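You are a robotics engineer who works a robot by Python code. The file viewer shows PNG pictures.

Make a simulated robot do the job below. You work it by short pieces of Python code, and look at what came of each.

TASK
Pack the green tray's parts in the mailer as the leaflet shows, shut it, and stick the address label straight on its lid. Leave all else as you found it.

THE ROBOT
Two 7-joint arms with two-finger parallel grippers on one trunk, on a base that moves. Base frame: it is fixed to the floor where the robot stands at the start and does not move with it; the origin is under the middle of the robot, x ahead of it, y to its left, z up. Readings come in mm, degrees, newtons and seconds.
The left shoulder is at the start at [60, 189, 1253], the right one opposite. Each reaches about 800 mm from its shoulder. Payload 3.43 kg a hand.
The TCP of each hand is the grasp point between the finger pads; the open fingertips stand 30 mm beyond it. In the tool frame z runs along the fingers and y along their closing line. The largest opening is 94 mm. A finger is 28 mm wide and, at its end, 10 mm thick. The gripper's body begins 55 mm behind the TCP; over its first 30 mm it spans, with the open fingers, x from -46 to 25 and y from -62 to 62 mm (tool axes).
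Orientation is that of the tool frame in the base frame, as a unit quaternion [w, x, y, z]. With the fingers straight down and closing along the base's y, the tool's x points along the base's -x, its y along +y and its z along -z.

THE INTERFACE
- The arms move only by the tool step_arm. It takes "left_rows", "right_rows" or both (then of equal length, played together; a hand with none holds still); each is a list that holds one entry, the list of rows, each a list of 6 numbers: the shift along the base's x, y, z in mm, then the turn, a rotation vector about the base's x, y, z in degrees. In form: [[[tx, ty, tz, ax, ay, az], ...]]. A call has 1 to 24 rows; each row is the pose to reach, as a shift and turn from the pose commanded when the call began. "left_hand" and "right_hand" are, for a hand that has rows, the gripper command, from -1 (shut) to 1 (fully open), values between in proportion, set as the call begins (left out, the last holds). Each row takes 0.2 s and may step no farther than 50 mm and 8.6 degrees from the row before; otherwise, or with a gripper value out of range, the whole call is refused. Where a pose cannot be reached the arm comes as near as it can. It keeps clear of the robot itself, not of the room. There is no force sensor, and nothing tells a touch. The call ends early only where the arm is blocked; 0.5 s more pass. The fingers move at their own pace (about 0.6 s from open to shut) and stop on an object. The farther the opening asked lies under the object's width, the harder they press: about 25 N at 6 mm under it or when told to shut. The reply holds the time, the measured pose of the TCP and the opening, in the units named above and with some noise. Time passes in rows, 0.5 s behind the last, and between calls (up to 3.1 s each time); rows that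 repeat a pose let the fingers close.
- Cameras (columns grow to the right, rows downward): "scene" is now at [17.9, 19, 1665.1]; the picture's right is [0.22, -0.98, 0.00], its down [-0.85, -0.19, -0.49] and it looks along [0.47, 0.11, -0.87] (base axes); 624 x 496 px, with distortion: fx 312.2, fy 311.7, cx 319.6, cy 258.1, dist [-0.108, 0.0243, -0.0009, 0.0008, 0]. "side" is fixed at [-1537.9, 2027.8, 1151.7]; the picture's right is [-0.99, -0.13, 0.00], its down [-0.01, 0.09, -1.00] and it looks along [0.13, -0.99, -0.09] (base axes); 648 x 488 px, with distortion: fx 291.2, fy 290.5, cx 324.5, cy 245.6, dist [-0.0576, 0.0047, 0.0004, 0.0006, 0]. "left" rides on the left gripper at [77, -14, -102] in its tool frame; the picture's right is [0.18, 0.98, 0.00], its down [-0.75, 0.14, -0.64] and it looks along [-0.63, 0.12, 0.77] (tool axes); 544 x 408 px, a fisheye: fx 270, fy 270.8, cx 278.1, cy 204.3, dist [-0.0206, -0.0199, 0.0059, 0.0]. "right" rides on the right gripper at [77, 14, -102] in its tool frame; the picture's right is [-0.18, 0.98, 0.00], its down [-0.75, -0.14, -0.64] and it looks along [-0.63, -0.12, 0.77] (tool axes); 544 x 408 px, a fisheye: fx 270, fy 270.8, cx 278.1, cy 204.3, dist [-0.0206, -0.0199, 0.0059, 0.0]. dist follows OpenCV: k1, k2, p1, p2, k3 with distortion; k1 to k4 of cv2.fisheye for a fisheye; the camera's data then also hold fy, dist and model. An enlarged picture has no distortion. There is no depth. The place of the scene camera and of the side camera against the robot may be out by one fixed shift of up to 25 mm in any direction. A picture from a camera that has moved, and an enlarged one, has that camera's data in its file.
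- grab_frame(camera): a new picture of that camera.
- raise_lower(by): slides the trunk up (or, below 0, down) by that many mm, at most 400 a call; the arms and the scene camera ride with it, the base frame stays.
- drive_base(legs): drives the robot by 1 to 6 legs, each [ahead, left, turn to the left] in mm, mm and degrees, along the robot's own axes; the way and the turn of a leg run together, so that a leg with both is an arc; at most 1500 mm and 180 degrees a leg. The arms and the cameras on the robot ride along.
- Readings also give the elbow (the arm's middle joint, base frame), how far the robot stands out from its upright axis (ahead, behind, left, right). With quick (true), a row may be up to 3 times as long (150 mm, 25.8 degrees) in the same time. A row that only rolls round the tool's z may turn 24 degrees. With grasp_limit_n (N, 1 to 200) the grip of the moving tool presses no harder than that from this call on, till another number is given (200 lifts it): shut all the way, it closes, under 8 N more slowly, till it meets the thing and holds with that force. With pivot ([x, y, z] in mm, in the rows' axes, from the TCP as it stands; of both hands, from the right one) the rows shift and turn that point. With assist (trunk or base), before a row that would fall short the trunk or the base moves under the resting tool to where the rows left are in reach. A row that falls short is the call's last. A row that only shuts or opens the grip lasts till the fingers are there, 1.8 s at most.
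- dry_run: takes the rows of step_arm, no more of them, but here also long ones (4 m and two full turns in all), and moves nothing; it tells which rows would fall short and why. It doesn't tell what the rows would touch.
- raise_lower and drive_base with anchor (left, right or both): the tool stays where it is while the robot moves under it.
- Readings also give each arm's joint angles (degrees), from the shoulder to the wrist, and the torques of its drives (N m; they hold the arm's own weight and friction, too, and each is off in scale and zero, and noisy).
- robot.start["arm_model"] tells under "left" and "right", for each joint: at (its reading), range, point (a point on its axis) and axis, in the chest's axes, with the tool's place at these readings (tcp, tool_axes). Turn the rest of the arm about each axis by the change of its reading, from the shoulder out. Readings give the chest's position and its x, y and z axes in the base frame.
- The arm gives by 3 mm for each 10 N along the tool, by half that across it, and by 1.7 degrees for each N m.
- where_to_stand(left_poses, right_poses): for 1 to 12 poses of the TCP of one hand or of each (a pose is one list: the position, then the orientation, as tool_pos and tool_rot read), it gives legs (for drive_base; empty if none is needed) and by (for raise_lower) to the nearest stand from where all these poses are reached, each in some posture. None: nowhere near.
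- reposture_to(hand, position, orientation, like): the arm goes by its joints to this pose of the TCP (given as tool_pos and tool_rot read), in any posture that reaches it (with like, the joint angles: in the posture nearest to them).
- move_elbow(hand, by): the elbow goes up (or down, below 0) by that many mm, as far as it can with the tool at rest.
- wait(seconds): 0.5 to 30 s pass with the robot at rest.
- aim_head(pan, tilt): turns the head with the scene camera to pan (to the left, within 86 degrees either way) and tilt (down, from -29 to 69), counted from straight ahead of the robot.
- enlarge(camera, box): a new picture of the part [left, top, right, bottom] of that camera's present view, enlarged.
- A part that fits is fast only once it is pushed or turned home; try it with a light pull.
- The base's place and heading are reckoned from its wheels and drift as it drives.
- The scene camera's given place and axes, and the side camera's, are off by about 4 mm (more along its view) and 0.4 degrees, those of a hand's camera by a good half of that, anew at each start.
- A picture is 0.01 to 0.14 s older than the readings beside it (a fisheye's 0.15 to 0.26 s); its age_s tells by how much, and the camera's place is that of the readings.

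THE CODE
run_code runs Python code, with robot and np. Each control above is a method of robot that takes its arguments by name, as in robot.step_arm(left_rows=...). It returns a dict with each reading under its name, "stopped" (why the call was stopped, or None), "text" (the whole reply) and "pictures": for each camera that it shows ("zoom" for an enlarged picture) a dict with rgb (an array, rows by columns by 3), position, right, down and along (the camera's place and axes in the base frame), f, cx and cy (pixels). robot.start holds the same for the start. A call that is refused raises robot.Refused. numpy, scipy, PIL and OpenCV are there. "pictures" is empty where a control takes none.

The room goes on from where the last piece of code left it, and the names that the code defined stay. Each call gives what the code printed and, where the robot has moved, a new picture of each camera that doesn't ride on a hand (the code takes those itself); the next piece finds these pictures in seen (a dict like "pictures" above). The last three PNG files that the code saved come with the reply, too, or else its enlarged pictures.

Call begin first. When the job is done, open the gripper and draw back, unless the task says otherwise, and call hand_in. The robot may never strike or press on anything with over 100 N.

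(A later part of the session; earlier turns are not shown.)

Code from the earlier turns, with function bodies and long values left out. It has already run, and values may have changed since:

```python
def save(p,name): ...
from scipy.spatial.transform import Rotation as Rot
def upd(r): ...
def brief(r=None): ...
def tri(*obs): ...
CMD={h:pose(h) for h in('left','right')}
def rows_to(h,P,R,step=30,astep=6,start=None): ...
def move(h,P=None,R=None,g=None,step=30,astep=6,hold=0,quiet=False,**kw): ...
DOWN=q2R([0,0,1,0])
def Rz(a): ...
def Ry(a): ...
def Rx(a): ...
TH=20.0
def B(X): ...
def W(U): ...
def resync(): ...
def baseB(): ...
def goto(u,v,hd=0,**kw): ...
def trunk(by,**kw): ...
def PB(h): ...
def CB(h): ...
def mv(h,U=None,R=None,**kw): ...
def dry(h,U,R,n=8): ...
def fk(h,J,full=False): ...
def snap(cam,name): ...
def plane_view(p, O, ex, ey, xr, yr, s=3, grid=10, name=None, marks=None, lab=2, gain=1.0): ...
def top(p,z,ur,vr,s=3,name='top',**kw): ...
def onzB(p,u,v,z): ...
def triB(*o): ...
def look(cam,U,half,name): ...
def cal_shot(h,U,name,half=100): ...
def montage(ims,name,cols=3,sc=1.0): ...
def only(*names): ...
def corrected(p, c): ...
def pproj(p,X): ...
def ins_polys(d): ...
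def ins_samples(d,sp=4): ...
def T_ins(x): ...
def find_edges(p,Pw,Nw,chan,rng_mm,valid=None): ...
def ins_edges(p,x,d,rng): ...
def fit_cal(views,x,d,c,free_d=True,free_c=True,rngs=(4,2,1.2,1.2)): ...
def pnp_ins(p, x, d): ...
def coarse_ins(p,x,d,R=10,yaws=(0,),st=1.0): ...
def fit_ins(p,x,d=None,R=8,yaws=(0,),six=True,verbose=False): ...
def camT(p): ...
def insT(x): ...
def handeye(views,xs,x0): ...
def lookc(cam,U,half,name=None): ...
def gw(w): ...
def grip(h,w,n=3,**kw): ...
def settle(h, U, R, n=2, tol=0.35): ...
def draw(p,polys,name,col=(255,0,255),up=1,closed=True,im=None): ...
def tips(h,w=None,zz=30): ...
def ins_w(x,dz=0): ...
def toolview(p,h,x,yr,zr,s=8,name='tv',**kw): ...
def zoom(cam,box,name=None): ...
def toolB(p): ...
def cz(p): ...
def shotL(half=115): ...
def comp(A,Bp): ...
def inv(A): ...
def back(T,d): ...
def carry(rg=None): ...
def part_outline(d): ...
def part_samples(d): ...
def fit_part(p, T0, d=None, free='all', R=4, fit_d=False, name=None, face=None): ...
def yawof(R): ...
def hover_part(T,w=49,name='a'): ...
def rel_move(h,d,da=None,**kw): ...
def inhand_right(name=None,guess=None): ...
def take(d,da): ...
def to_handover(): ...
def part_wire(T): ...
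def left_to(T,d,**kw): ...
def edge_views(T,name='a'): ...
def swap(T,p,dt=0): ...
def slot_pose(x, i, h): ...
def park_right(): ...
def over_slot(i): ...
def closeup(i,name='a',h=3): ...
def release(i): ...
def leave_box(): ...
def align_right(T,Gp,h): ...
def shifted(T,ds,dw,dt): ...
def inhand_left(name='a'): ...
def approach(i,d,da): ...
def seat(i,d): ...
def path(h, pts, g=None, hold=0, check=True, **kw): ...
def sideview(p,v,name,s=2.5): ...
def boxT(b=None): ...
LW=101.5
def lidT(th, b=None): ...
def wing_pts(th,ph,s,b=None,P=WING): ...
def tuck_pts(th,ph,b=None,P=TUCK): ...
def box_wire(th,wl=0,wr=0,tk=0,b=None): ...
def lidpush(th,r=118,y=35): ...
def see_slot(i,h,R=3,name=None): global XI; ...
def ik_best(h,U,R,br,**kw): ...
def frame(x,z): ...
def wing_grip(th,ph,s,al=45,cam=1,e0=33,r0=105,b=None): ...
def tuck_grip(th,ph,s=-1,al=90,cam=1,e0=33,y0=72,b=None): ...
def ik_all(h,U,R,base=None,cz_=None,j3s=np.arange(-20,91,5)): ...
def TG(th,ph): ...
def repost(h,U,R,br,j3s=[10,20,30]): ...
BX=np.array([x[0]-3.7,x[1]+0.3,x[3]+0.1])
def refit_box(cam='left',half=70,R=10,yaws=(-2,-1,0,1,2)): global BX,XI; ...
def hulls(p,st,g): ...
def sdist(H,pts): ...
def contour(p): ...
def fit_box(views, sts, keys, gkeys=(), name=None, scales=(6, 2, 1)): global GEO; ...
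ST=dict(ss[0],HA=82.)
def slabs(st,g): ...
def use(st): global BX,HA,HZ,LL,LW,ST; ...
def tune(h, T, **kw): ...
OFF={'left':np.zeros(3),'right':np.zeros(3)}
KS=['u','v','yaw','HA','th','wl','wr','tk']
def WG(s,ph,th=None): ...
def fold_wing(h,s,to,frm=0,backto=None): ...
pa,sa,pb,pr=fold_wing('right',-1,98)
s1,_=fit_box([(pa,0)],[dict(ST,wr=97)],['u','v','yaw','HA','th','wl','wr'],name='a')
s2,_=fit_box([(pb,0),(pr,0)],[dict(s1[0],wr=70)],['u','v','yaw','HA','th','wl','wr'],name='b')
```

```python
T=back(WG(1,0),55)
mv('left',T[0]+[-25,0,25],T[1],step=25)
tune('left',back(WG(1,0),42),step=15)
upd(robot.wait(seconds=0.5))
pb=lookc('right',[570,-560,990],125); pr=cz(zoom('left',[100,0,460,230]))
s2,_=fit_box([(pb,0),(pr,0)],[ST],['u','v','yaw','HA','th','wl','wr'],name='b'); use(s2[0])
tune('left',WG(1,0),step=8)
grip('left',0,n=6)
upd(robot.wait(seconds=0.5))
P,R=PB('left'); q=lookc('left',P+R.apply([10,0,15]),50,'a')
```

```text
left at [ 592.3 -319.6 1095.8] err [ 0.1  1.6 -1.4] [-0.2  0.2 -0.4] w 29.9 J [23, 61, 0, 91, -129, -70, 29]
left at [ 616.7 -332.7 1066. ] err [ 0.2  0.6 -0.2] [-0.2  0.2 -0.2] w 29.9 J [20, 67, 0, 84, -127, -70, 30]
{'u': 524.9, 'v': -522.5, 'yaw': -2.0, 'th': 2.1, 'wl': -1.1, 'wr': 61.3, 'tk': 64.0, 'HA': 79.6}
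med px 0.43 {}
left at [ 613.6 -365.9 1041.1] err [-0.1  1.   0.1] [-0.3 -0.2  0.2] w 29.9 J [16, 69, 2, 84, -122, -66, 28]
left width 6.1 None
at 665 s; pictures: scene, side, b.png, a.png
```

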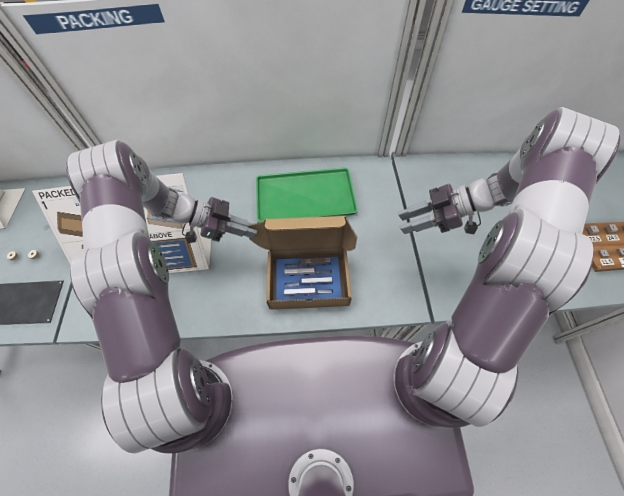

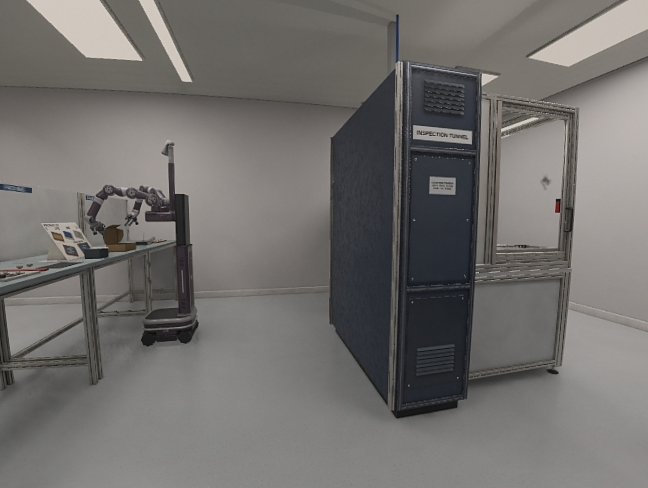

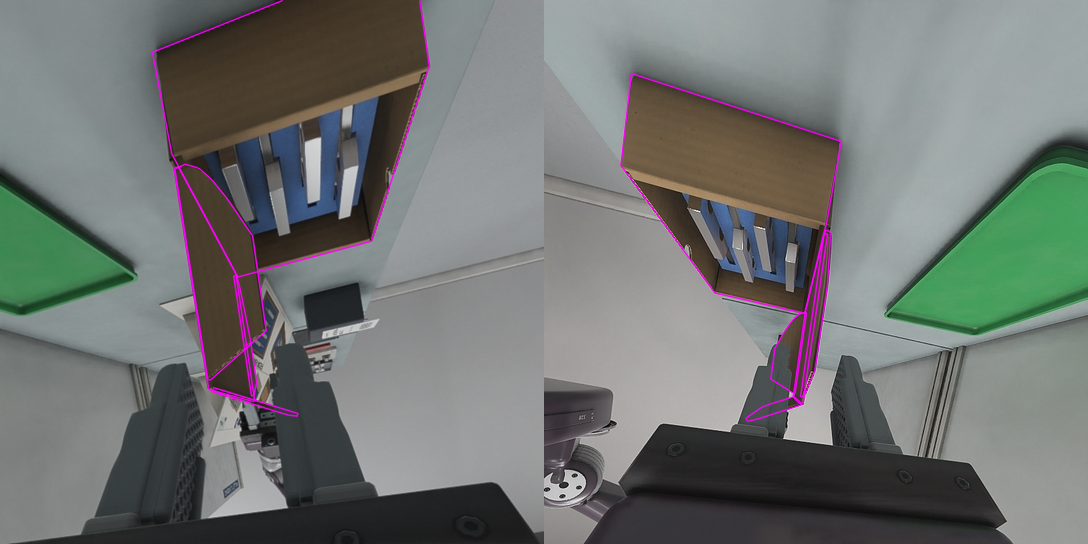

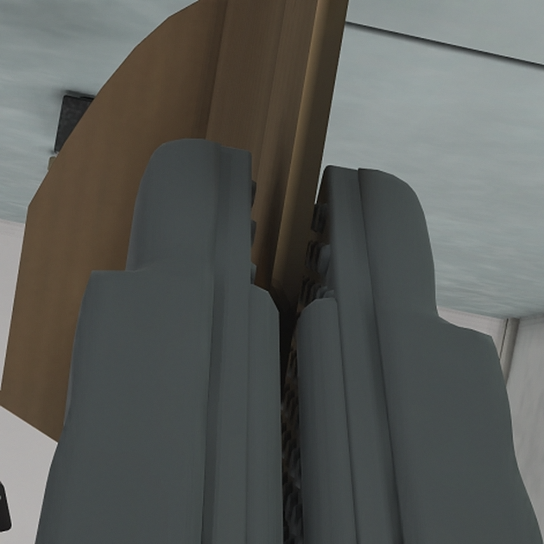

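```python
pa,sa,pb,pr=fold_wing('left',1,99)
K7=['u','v','yaw','HA','th','wl','wr']
s1,_=fit_box([(pa,0)],[dict(ST,wl=94)],K7,name='a')
s2,_=fit_box([(pb,0),(pr,0)],[dict(s1[0],wl=64)],K7,name='b'); use(s2[0])
```

```text
left at [ 613.5 -365.9 1040.3] err [-1.3  1.9 -1.1] [ 0.  -0.1 -0. ] w 6.1 J [16, 69, 2, 84, -122, -66, 28]
left width 6.1 None
left at [ 554.8 -431.1 1044. ] err [-1.2  0.8  1.2] [-0.  -0.2 -0.1] w 6.1 J [-31, 46, 28, 121, 33, -65, 10]
left at [ 557.2 -405.8 1043.2] err [-1.5  0.5  0.5] [ 0.2 -0.3 -0. ] w 6.1 J [-6, 45, 32, 122, -11, -72, -4]
left width 30.0 None
left at [ 525.1 -393.8 1068.9] err [ 0.2  0.4 -0.9] [ 0.2  0.2 -0.1] w 30.0 J [-3, 39, 34, 131, -13, -76, -6]
{'u': 524.4, 'v': -529.1, 'yaw': 0.1, 'th': 2.9, 'wl': 97.4, 'wr': 62.6, 'tk': 64.0, 'HA': 80.1}
med px 0.37 {}
{'u': 524.2, 'v': -529.7, 'yaw': 0.1, 'th': 2.3, 'wl': 62.8, 'wr': 61.2, 'tk': 64.0, 'HA': 80.3}
med px 1.27 {}
at 679 s; pictures: scene, side, a.png, b.png
```

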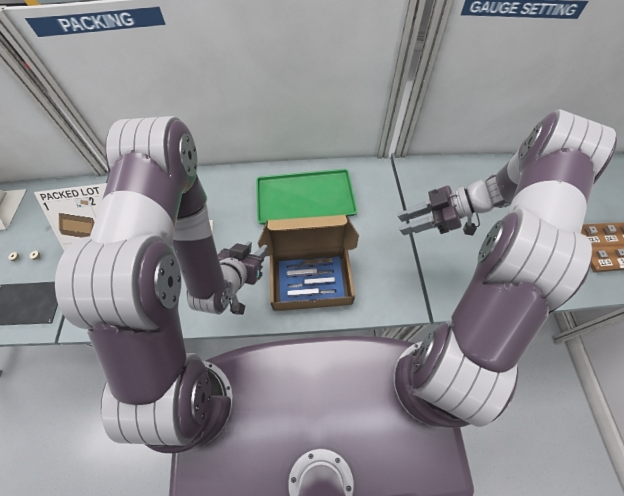

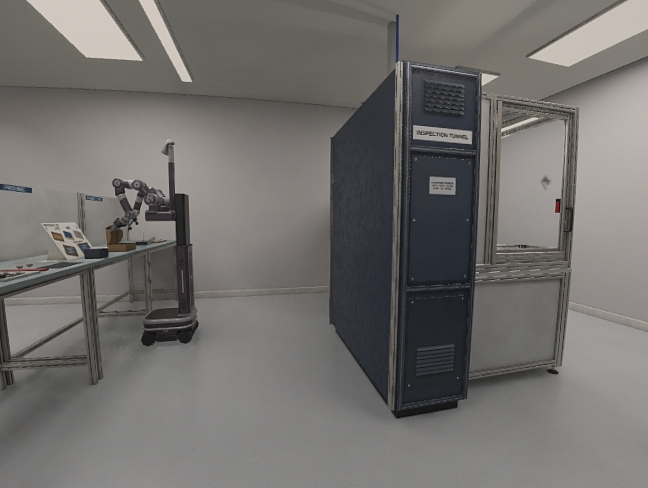

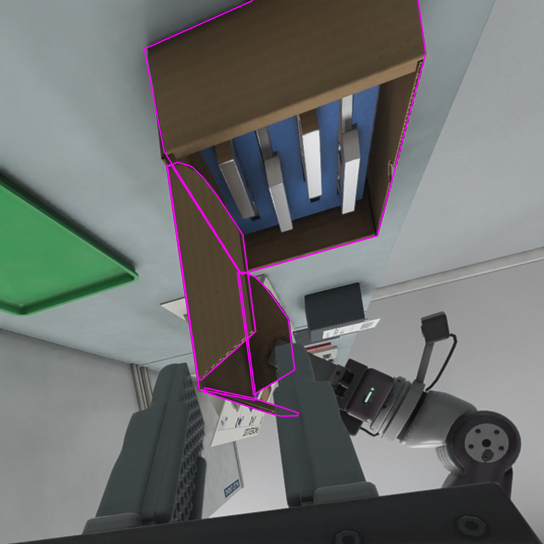

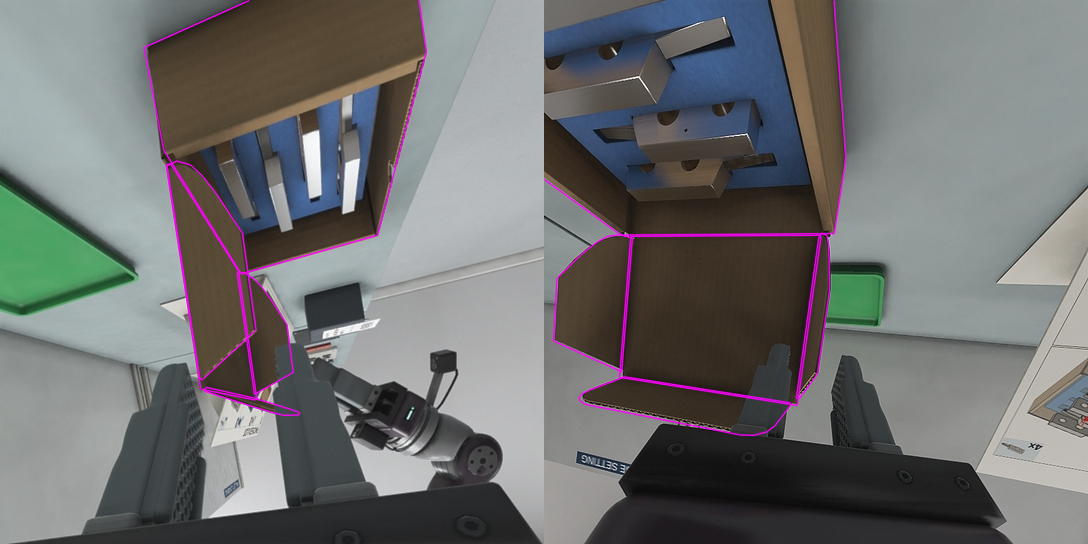

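```python
def RS(s): return Rz(BX[2])*frame([0,s*np.sin(np.radians(35)),-np.cos(np.radians(35))],[0,-s*np.cos(np.radians(35)),-np.sin(np.radians(35))])
def wing_touch(s,th,ph,off=0,e=33,r=112):
    L=lidT(th); c,sn=np.cos(np.radians(ph)),np.sin(np.radians(ph))
    P=L[0]+L[1].apply([-e*sn,s*(LW+e*c+1.5+off),r]); R=RS(s)
    return (P-R.apply([-11,0,29.5]),R)
def path2(pl,pr,**kw):
    for k in range(0,len(pl),24):
        a={}
        for h,pts in(('left',pl),('right',pr)):
            p0,R0=CMD[h]; seg=pts[k:k+24]
            a[h+'_rows']=[[[float(x) for x in np.r_[W(U+OFF[h])-p0,(Rz(TH)*R*R0.inv()).as_rotvec(degrees=True)]] for U,R in seg]]
        r=upd(robot.step_arm(**a,**kw)); bad=bool(r['stopped'])
        for h,pts in(('left',pl),('right',pr)):
            U,R=pts[k:k+24][-1]; CMD[h]=(W(U+OFF[h]),Rz(TH)*R); pm,Rm=PB(h)
            print(h,np.round(pm,1),'err',np.round(pm-U,1),np.round((Rm*R.inv()).as_rotvec(degrees=True),1),np.round(r[h+'_joint angles']).astype(int).tolist())
            bad|=np.linalg.norm(pm-U)>7
        if bad: print(r['text']); resync(); raise RuntimeError('short')
mv('left',[520,-350,1085],WG(1,40)[1],step=20,g=-1)
th=ST['th']
for h,s in(('left',1),('right',-1)):
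    mv(h,*wing_touch(s,th,62,40),step=20,g=-1)
    mv(h,*wing_touch(s,th,62,14),step=10)
    e=[]
    for k in range(2):
        upd(robot.wait(seconds=0.5)); q=zoom(h,[200,100,300,200]); e+= [CB(h)[0]-PB(h)[0],CB(h)[0]-toolB(q)[0]]
    OFF[h]=np.mean(e,0); print(OFF[h])
pl=cz(zoom('left',[100,0,460,230])); pr=cz(zoom('right',[100,0,460,230])); ps=lookc('scene',[580,-530,990],70,'a')
s2,_=fit_box([(pl,0),(pr,0)],[ST],K7,name='b'); use(s2[0])
```

```text
left at [ 519.9 -348.5 1084.6] err [-0.1  1.5 -0.4] [-0.1 -0.2 -0.2] w 0.1 J [25, 40, 23, 125, -71, -56, -8]
left at [ 580.3 -339.4 1045.8] err [ 0.8  0.8 -1.1] [0.1 0.  0.1] w 0.1 J [22, 64, 6, 91, -122, -63, 19]
left at [ 579.8 -367.7 1046.7] err [ 0.2 -1.6 -0.2] [0.1 0.  0.1] w 0.1 J [18, 62, 8, 93, -118, -62, 18]
[ 0.27542453  0.80139503 -0.23725762]
right at [ 582.2 -717.7 1047.6] err [1.9 1.3 0.7] [-0.1  0.3  0. ] w 0.0 J [24, 58, 20, 79, -126, -66, 23]
right at [ 582.3 -691.3 1048. ] err [2.  1.7 1.1] [-0.2  0.3 -0.1] w 0.0 J [21, 56, 21, 82, -122, -64, 22]
[-2.01943274 -1.58431412  0.51382758]
{'u': 525.7, 'v': -530.4, 'yaw': 0.1, 'th': 2.6, 'wl': 64.2, 'wr': 60.9, 'tk': 64.0, 'HA': 80.0}
med px 0.8 {}
at 689 s; pictures: scene, side, a.png, b.png
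```

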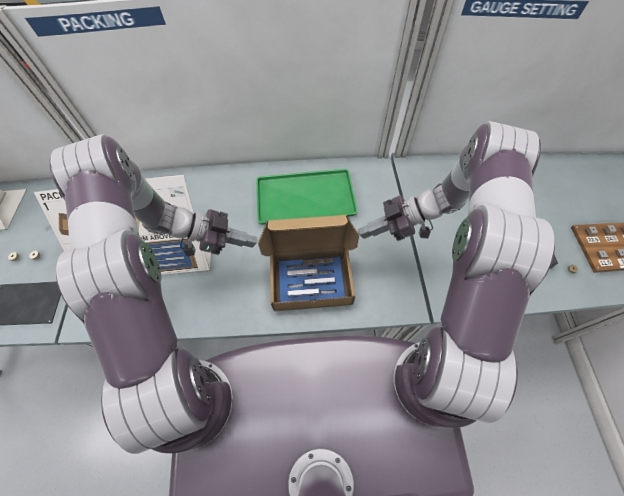

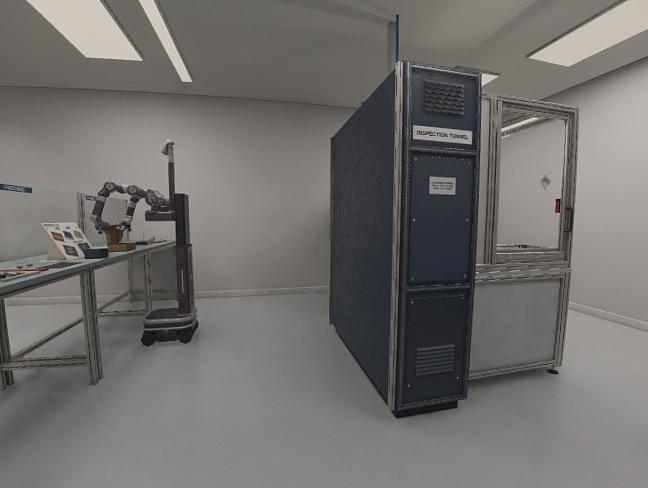

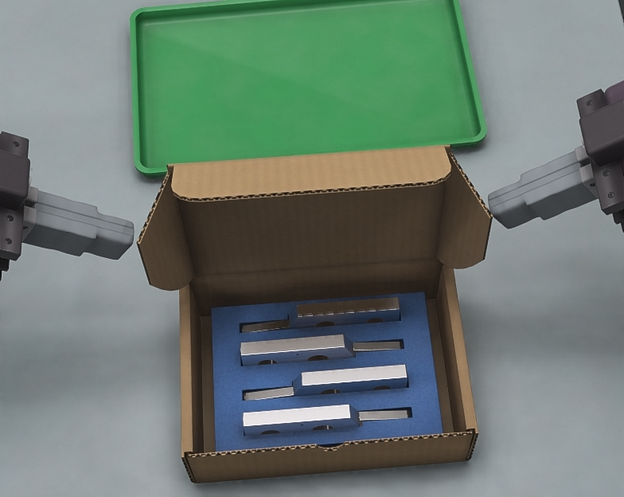

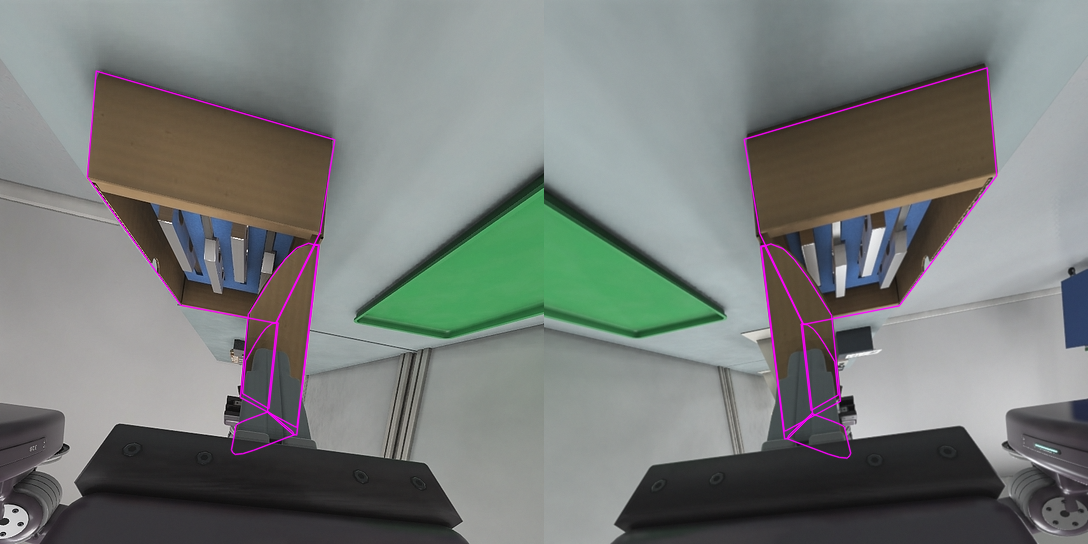

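```python
ST.update(v=-529.7,u=525); use(ST); th=ST['th']
seq=[(62,10),(62,6)]+[(f,max(0,5*(88-f)/26)) for f in np.linspace(62,93,10)]
path2([wing_touch(1,th,f,o) for f,o in seq],[wing_touch(-1,th,f,o) for f,o in seq])
upd(robot.wait(seconds=0.5))
ps=lookc('scene',[570,-530,990],55,'a')
pl=cz(zoom('left',[100,0,460,230])); pr=cz(zoom('right',[100,0,460,230]))
s2,_=fit_box([(pl,0),(pr,0)],[dict(ST,wl=92,wr=92)],K7,name='b')
```

```text
left [ 578.9 -394.8 1046.9] err [ 2.   2.6 -0.2] [0.1 0.  0.1] [14, 61, 9, 95, -114, -60, 17]
right [ 576.  -664.4 1047.2] err [-1.3 -2.5  0.1] [-0.3  0.3  0. ] [18, 54, 23, 84, -118, -62, 20]
{'u': 526.2, 'v': -530.5, 'yaw': -0.4, 'th': 3.2, 'wl': 91.0, 'wr': 93.8, 'tk': 64.0, 'HA': 80.0}
med px 0.72 {}
at 693 s; pictures: scene, side, a.png, b.png
```

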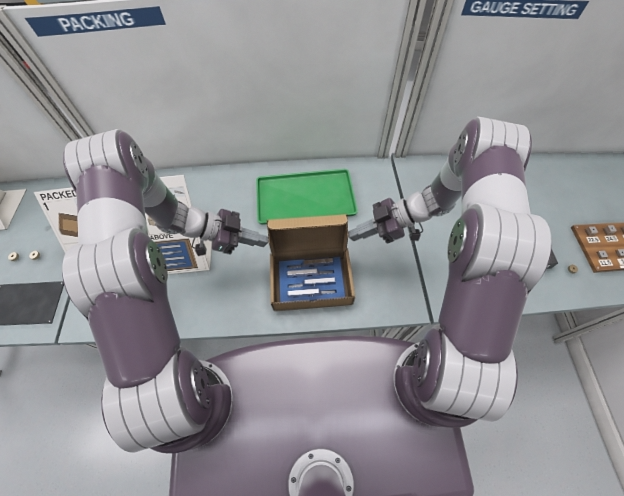

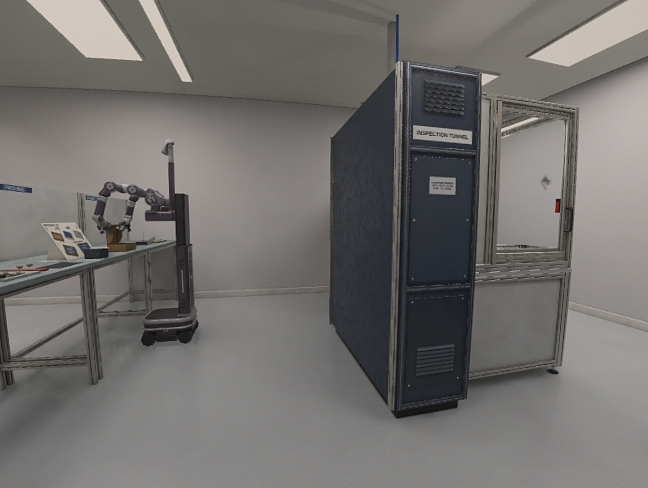

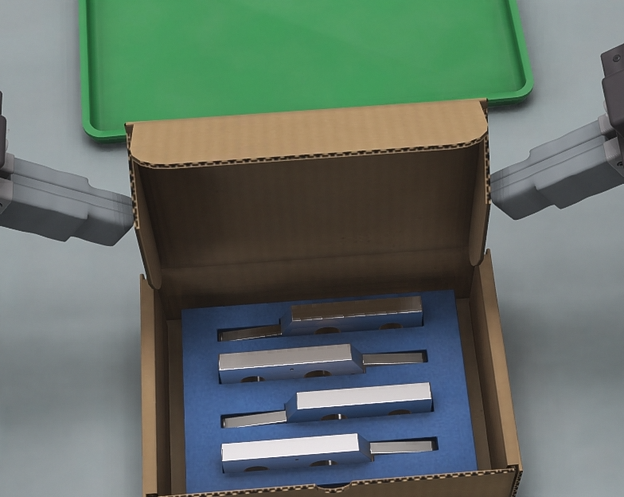

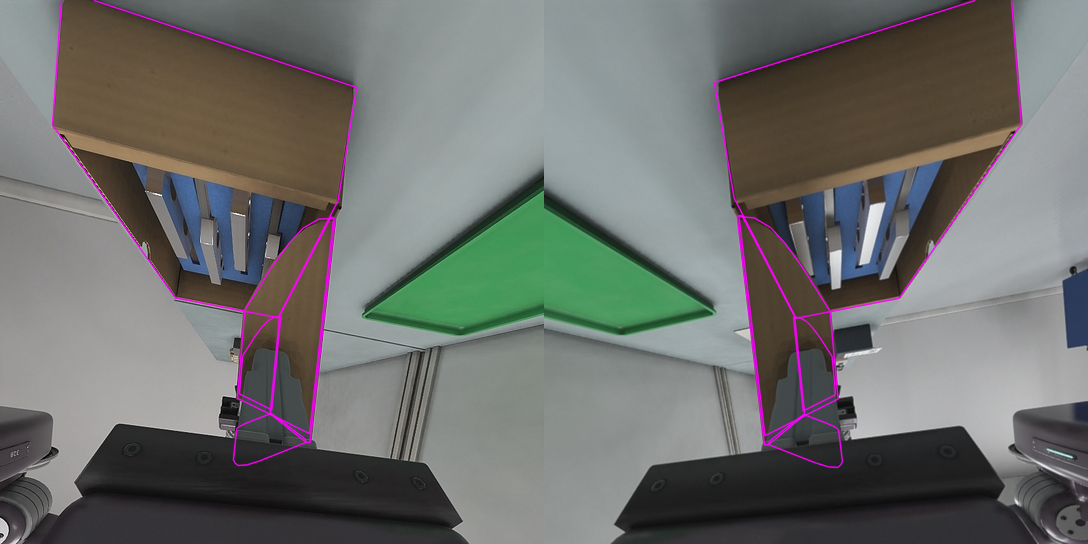

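```python
PH=93;OO=-1.5
def swing(t0,t1,n): 
    ts=np.linspace(t0,t1,n+1)[1:]
    path2([wing_touch(1,t,PH,OO) for t in ts],[wing_touch(-1,t,PH,OO) for t in ts])
swing(th,th,2)
swing(th,-30,16)
upd(robot.wait(seconds=0.5))
ps=lookc('scene',[550,-530,970],55,'a')
pl=cz(zoom('left',[100,0,460,230])); pr=cz(zoom('right',[100,0,460,230]))
s2,_=fit_box([(pl,0),(pr,0)],[dict(ST,wl=93,wr=93,th=-28)],['u','v','yaw','HA','th'],name='b')
```

```text
left [ 577.5 -396.1 1047.1] err [ 0.6  2.8 -0. ] [ 0.2  0.  -0.1] [14, 61, 9, 95, -113, -60, 17]
right [ 575.9 -660.6 1046.9] err [-1.4 -0.2 -0.2] [-0.3  0.3  0. ] [18, 54, 23, 85, -118, -62, 20]
left [ 521.7 -395.9 1014.3] err [1.3 3.1 0. ] [ 0.1 -0.1 -0. ] [16, 60, 16, 101, -108, -56, 3]
right [ 520.4 -661.8 1014.7] err [-0.2 -1.4  0.4] [-0.1  0.4 -0.1] [20, 53, 30, 90, -115, -57, 8]
{'u': 525.5, 'v': -529.4, 'yaw': 0.2, 'th': -25.9, 'wl': 93.0, 'wr': 93.0, 'tk': 64.0, 'HA': 78.5}
med px 0.43 {}
at 697 s; pictures: scene, side, a.png, b.png
```

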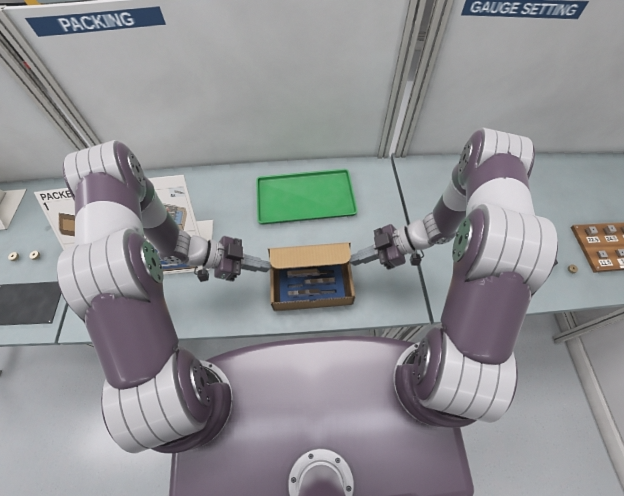

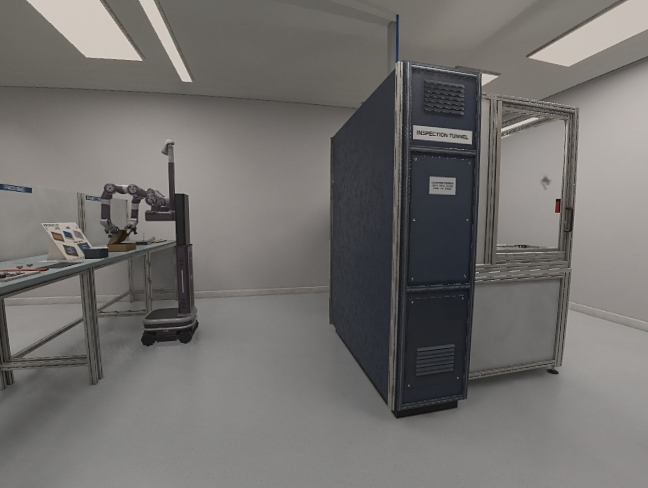

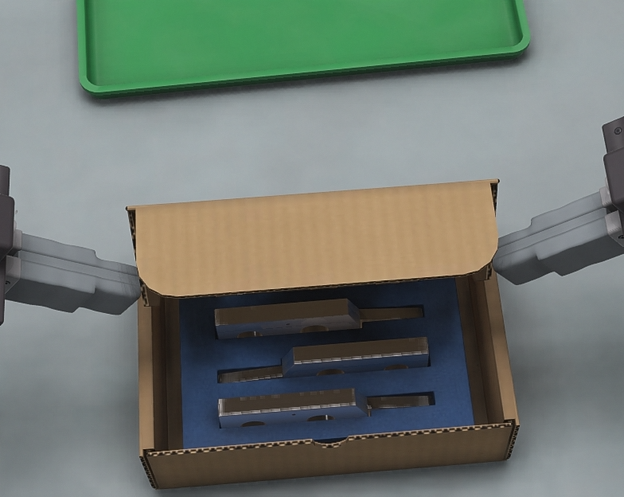

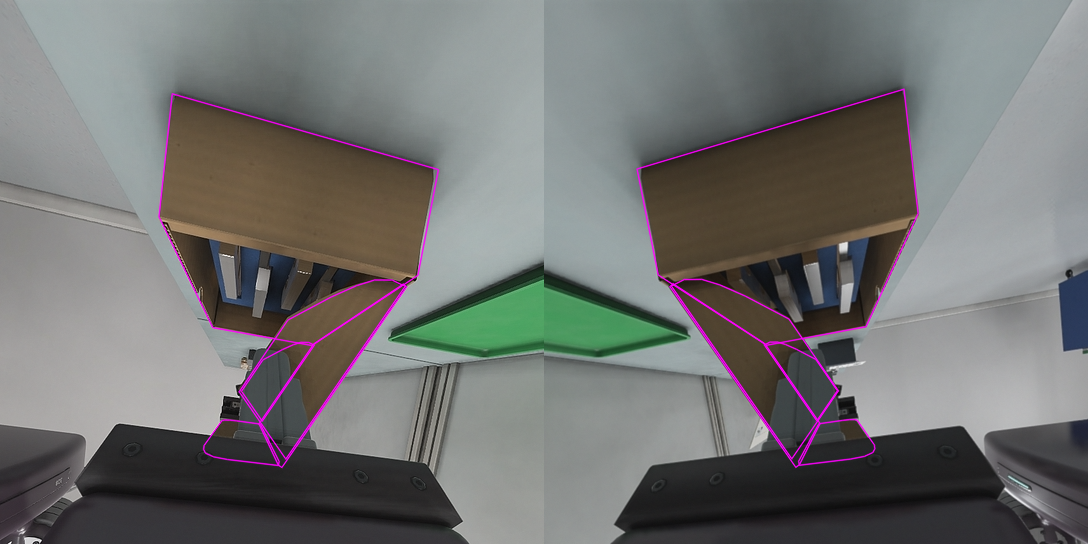

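```python
ST.update(HA=79.5); use(ST)
def swing(t0,t1,n,e0=33,e1=33):
    ts=np.linspace(t0,t1,n+1)[1:]; es=np.linspace(e0,e1,n+1)[1:]
    path2([wing_touch(1,t,PH,OO,e) for t,e in zip(ts,es)],[wing_touch(-1,t,PH,OO,e) for t,e in zip(ts,es)])
swing(-30,-47,12)
upd(robot.wait(seconds=0.5))
ps=lookc('scene',[540,-530,960],55,'a')
pl=cz(zoom('left',[100,0,460,230])); pr=cz(zoom('right',[100,0,460,230]))
s2,_=fit_box([(pl,0),(pr,0)],[dict(s2[0],th=-42)],['u','v','yaw','HA','th'])
montage([pl['rgb'],pr['rgb']],'b',2)
```

```text
left [ 501.1 -397.7  986.1] err [1.2 1.3 0.1] [ 0.   0.  -0.1] [17, 64, 18, 100, -106, -54, -3]
right [ 498.9 -661.1  986.9] err [-1.4 -0.6  0.9] [-0.2  0.3 -0. ] [22, 56, 32, 89, -113, -56, 2]
{'u': 524.3, 'v': -530.1, 'yaw': 0.1, 'th': -6.8, 'wl': 93.0, 'wr': 93.0, 'tk': 64.0, 'HA': 79.0}
med px 0.86 {}
at 700 s; pictures: scene, side, a.png, b.png
```

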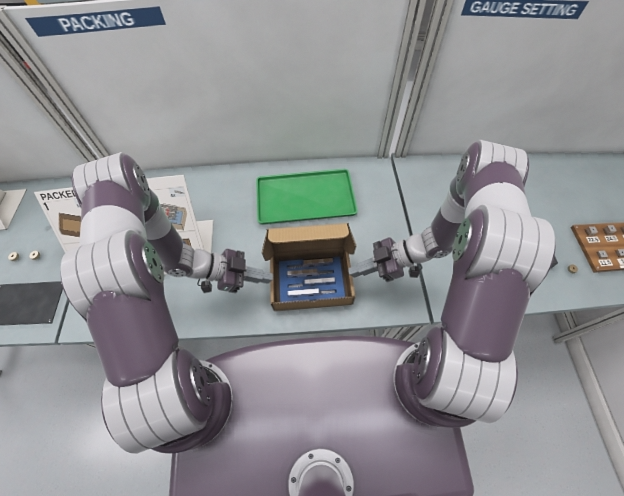

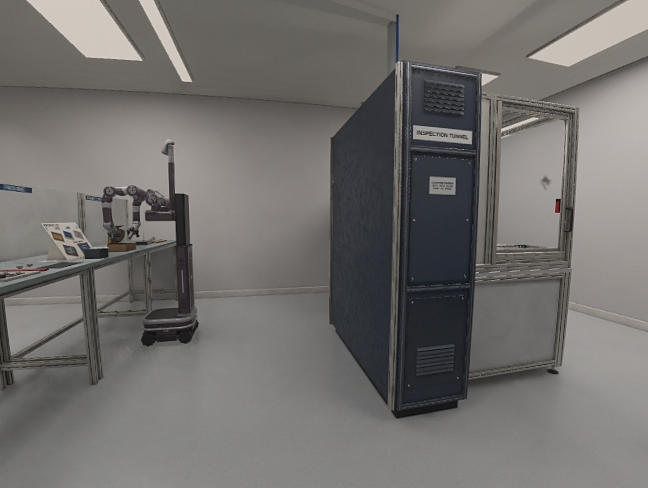

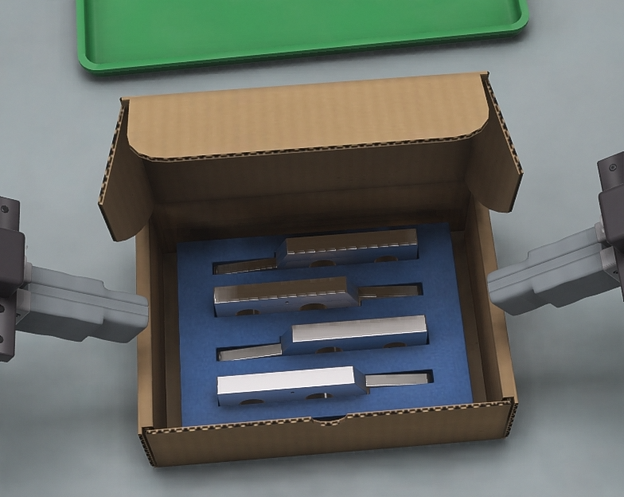

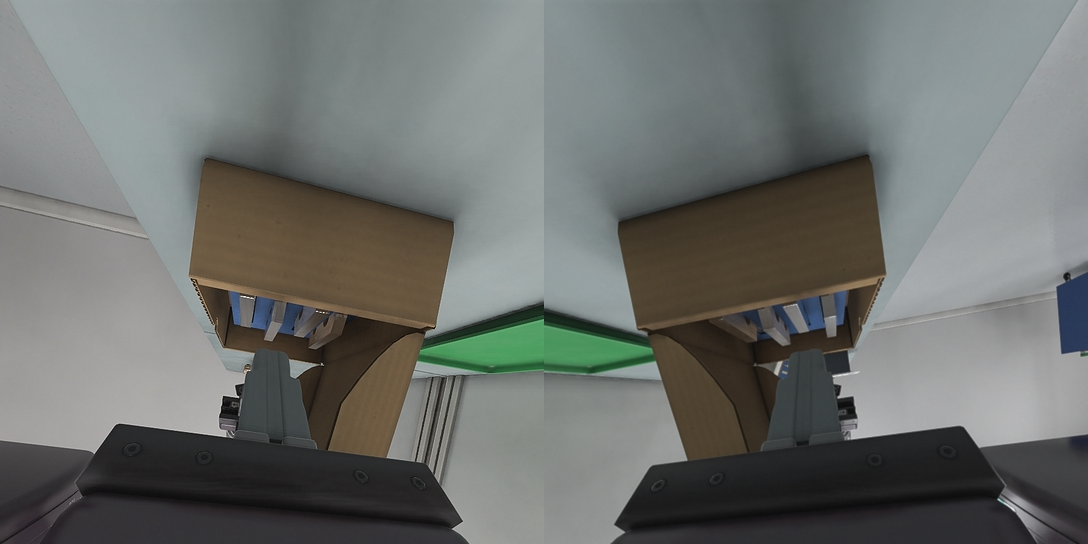

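```python
def both(Tl,Tr,step=20,astep=5,**kw):
    n=1
    for h,T in(('left',Tl),('right',Tr)):
        c,Rc=CB(h); n=max(n,int(np.ceil(max(np.linalg.norm(T[0]+OFF[h]-c)/step,np.degrees((T[1]*Rc.inv()).magnitude())/astep))))
    ps=[]
    for h,T in(('left',Tl),('right',Tr)):
        c,Rc=CB(h); c=c-OFF[h]; rv=(T[1]*Rc.inv()).as_rotvec()
        ps.append([(c+(T[0]-c)*k/n,Rot.from_rotvec(rv*k/n)*Rc) for k in range(1,n+1)])
    path2(*ps,**kw)
both(([480,-345,1030]+np.zeros(3),RS(1)),([480,-715,1030]+np.zeros(3),RS(-1)))
both(([450,-310,1190]+np.zeros(3),RS(1)),([450,-750,1190]+np.zeros(3),RS(-1)),step=30)
WP=50.;PSI=35.
def RD(s):
    x=[np.sin(np.radians(PSI)),s*np.cos(np.radians(PSI)),0]
    return Rz(BX[2])*Rx(-10*s)*frame(x,[0,0,-1.])
def straddle(s,th,ph=91,off=0,r0=97,gap=0):
    R=RD(s); y=R.apply([0,1,0]); sg=1 if y[0]<0 else -1
    P1=R.apply([-11.5,sg*WP/2,29]); P2=R.apply([-11.5,-sg*WP/2,29]); L=lidT(th)
    d=L[1].inv().apply(P1-P2); e=-d[0]-1.5-gap
    y1=s*(LW+e/np.tan(np.radians(ph))+1.5+off)
    return (L[0]+L[1].apply([1.5+gap,y1-d[1],r0])-P2,R)
for h,s in(('left',1),('right',-1)):
    print([ik_best(h,*straddle(s,t),1,j3s=[10,25])[2] for t in(-7,-35,-65)])
repost('left',[460,-330,1210],RD(1),1)
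repost('right',[460,-730,1210],RD(-1),1)
```

```text
left [ 477.6 -342.9 1030.3] err [-2.4  2.1  0.3] [0.1 0.  0.1] [28, 56, 17, 106, -118, -55, 0]
right [ 480.  -714.5 1031.3] err [-0.   0.5  1.3] [-0.3  0.2 -0.3] [31, 49, 30, 95, -124, -58, 6]
left [ 451.6 -307.6 1189.9] err [ 1.6  2.4 -0.1] [ 0.2  0.  -0.1] [35, 30, 10, 122, -133, -66, 16]
right [ 450.2 -748.1 1191. ] err [0.2 1.9 1. ] [ 0.  -0.   0.2] [39, 24, 23, 111, -137, -70, 18]
[array([  -9.,   47.,   10.,  101.,   26.,   23., -141.]), array([ -10.,   38.,   25.,  102.,   38.,   16., -152.]), array([-11.,  51.,  10., 116.,  89.,  10., 157.])]
[array([  -6.,   39.,   25.,   93.,   24.,   25., -142.]), array([  -6.,   38.,   25.,  103.,   38.,   16., -155.]), array([ -7.,  51.,  10., 117.,  90.,  10., 153.])]
like [   7.    7.   10.  129.   17.   36. -146.] 17.82631240350085
left [ 459.3 -330.5 1210.1] [ 0.2 -0.1  0.2] [6.9, 11.9, -1.1, 135.5, 16.8, 35.8, -145.6] None
like [  12.    7.   10.  128.   16.   38. -150.] 16.87401635019875
right [ 461.2 -730.3 1211.5] [-0.2 -0.   0.1] [12.3, 10.7, 1.8, 132.9, 15.8, 37.7, -150.1] None
at 711 s; pictures: scene, side
```

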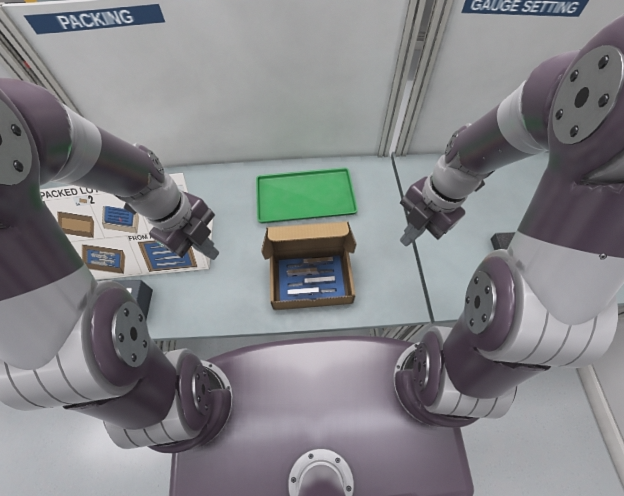

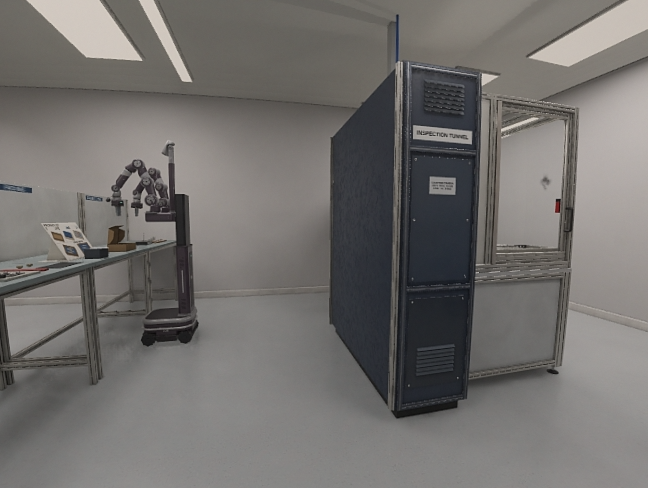

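```python
goto(62,-528)
for h,s in(('left',1),('right',-1)):
    print([ik_best(h,*straddle(s,t),1,j3s=[10,25])[2] for t in(-7,-35,-65)])
for h in('left','right'): OFF[h]=np.zeros(3)
th=-7
A=[straddle(s,th,62,off=22,gap=10) for s in(1,-1)]
both(*[(T[0]+[0,0,120],T[1]) for T in A],step=30,left_hand=gw(WP),right_hand=gw(WP))
both(*[(T[0]+[0,0,40],T[1]) for T in A],step=20)
def measure_off():
    for h in('left','right'):
        q=zoom(h,[200,100,300,200]); OFF[h]=np.mean([CB(h)[0]-PB(h)[0],CB(h)[0]-toolB(q)[0]],0); print(h,'off',np.round(OFF[h],1))
upd(robot.wait(seconds=0.5)); measure_off()
pl=cz(zoom('left',[90,0,470,230])); pr=cz(zoom('right',[70,0,450,230])); ps=lookc('scene',[570,-530,990],60,'a')
s2,_=fit_box([(pl,0),(pr,0)],[dict(ST,th=-7,wl=64,wr=64)],KS,name='b')
```

```text
base [  63.6 -525.1    0.2] stopped None out [386.0, 254.0, 302.0, 330.0]
[array([  -7.,   52.,   10.,   84.,   18.,   34., -133.]), array([  -8.,   50.,   10.,   96.,   25.,   25., -140.]), array([  -8.,   46.,   25.,   93.,   34.,   18., -150.])]
[array([  -6.,   52.,   10.,   85.,   18.,   34., -134.]), array([  -6.,   50.,   10.,   97.,   25.,   24., -141.]), array([  -7.,   46.,   25.,   93.,   34.,   18., -151.])]
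left [ 594.3 -387.5 1167.5] err [ 4.3  0.6 -0.5] [0.2 0.1 0.2] [-2, 45, -4, 90, 13, 49, -131]
right [ 595.  -670.1 1163.7] err [ 4.6  1.  -4.3] [ 0.1  0.1 -0. ] [-1, 45, -3, 90, 13, 49, -133]
left [ 592.9 -387.7 1086.8] err [ 2.8  0.5 -1.2] [ 0.2 -0.1  0.1] [-2, 52, 1, 89, 16, 39, -135]
right [ 593.3 -671.  1085.5] err [ 2.9  0.1 -2.5] [ 0.  -0.2 -0. ] [-1, 52, 2, 88, 16, 39, -137]
left off [-2.8 -1.1  1.5]
right off [-2.   0.   2.4]
{'u': 524.8, 'v': -529.2, 'yaw': 0.2, 'th': 68.4, 'wl': 38.9, 'wr': 52.5, 'tk': 187.4, 'HA': -75.9}
med px 0.74 {}
at 717 s; pictures: scene, side, a.png, b.png
```

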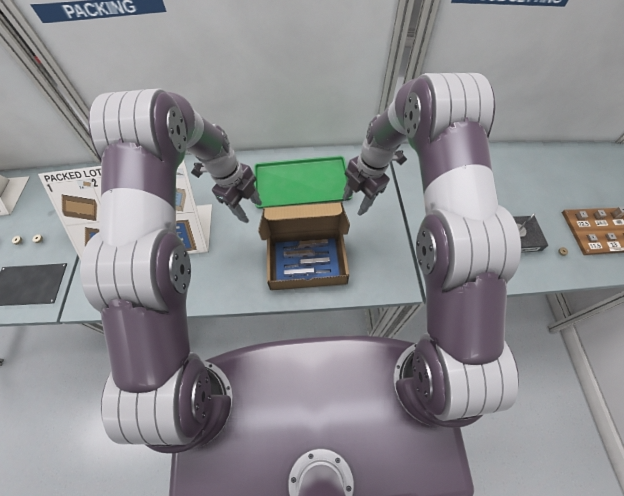

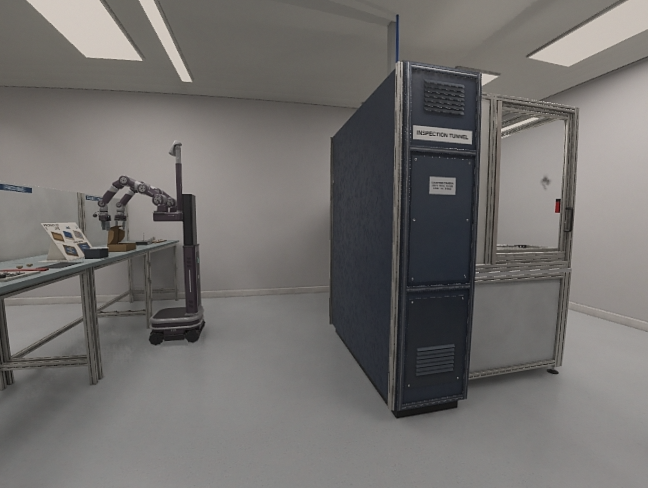

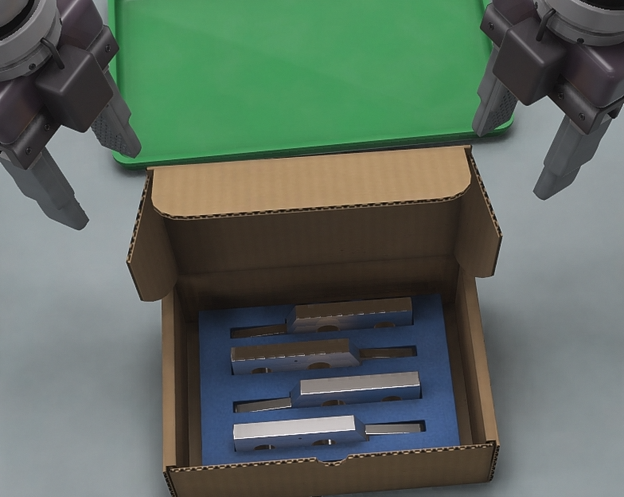

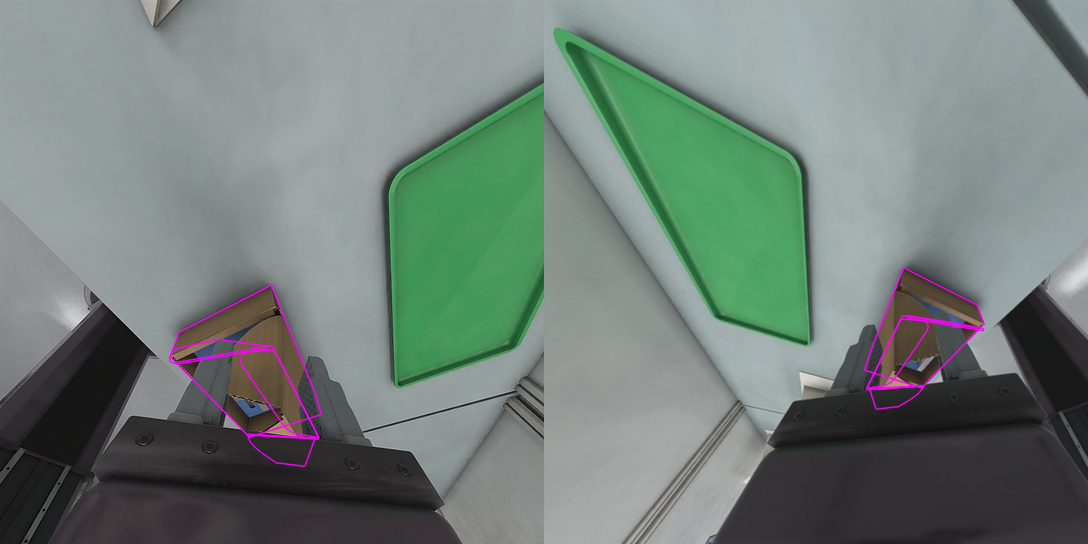

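```python
ST.update(u=524.8,v=-529.2,yaw=0.2,HA=79.5,th=-7,wl=64,wr=64,tk=64); use(ST)
def views3(z=960,half=85):
    return lookc('left',[560,-440,z],half),lookc('right',[560,-620,z],half),lookc('scene',[545,-530,z+10],60)
pl,pr,ps=views3()
s3,_=fit_box([(ps,0)],[ST],['u','v','yaw','th','wl','wr','tk'],name='a',scales=(3,1))
s2,_=fit_box([(pl,0),(pr,0)],[dict(s3[0],u=ST['u'],v=ST['v'])],['u','v','yaw','th'],name='b',scales=(2,1))
```

```text
{'u': 523.5, 'v': -529.8, 'yaw': 0.0, 'th': -5.9, 'wl': 73.2, 'wr': 74.1, 'tk': 64.0, 'HA': 79.5}
med px 0.36 {}
{'u': 524.8, 'v': -529.7, 'yaw': 0.1, 'th': 3.5, 'wl': 73.2, 'wr': 74.1, 'tk': 64.0, 'HA': 79.5}
med px 0.81 {}
at 717 s; pictures: a.png, b.png
```

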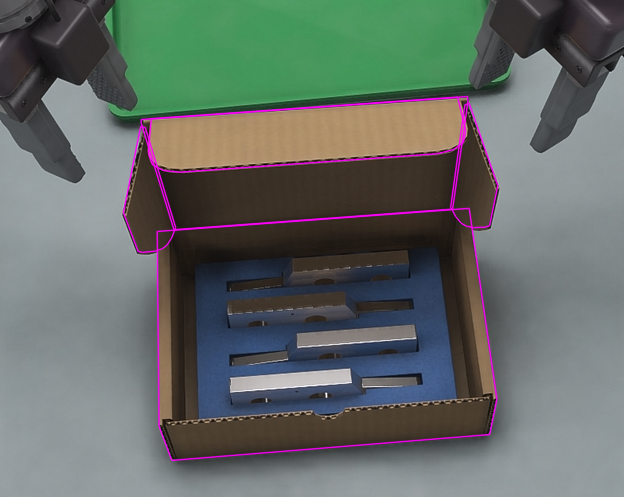

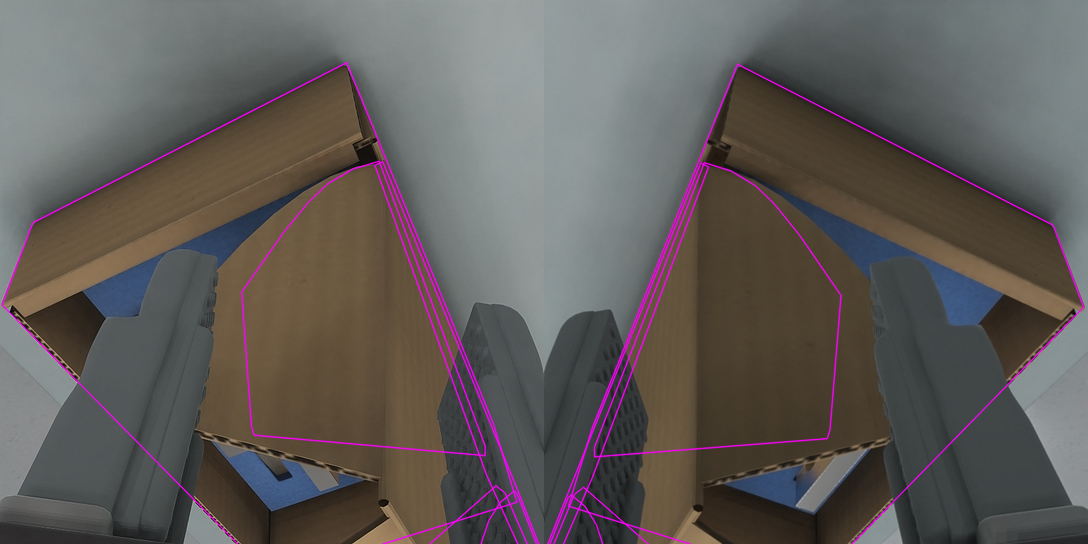

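```python
ST.update(v=-529.5,th=-6,wl=73,wr=74); use(ST); th=-6
both(*[straddle(s,th,73,off=14,gap=8) for s in(1,-1)],step=12)
both(*[straddle(s,th,73,off=2,gap=3) for s in(1,-1)],step=5)
both(*[straddle(s,th,91,off=0,gap=1) for s in(1,-1)],step=3)
upd(robot.wait(seconds=0.5))
pl,pr,ps=views3()
s3,_=fit_box([(ps,0)],[dict(s3[0],wl=90,wr=90)],['u','v','yaw','th','wl','wr','tk'],name='a',scales=(3,1))
montage([pl['rgb'],pr['rgb']],'b',2)
```

```text
left [ 591.5 -401.2 1047.4] err [ 2.2  0.7 -0.3] [ 0.2 -0.1 -0. ] [-4, 56, 3, 87, 17, 34, -136]
right [ 590.5 -656.4 1047.3] err [ 0.4  0.3 -0.4] [-0. -0. -0.] [-3, 56, 4, 87, 18, 35, -137]
left [ 585.6 -411.4 1046.3] err [ 1.3  1.  -0.9] [0.2 0.1 0.1] [-5, 56, 3, 88, 18, 34, -134]
right [ 587.8 -646.1 1047.1] err [ 2.6  0.1 -0.1] [-0. -0. -0.] [-4, 55, 4, 88, 18, 34, -136]
left [ 583.1 -425.2 1046.5] err [ 0.7  1.1 -0.5] [ 0.4 -0.  -0. ] [-7, 55, 3, 88, 18, 33, -133]
right [ 584.5 -631.  1046.9] err [ 1.4  1.3 -0.1] [-0.1 -0.1 -0. ] [-6, 55, 4, 88, 18, 34, -134]
{'u': 523.6, 'v': -529.8, 'yaw': -0.0, 'th': -6.4, 'wl': 95.6, 'wr': 97.9, 'tk': 64.0, 'HA': 79.5}
med px 0.42 {}
at 722 s; pictures: scene, side, a.png, b.png
```

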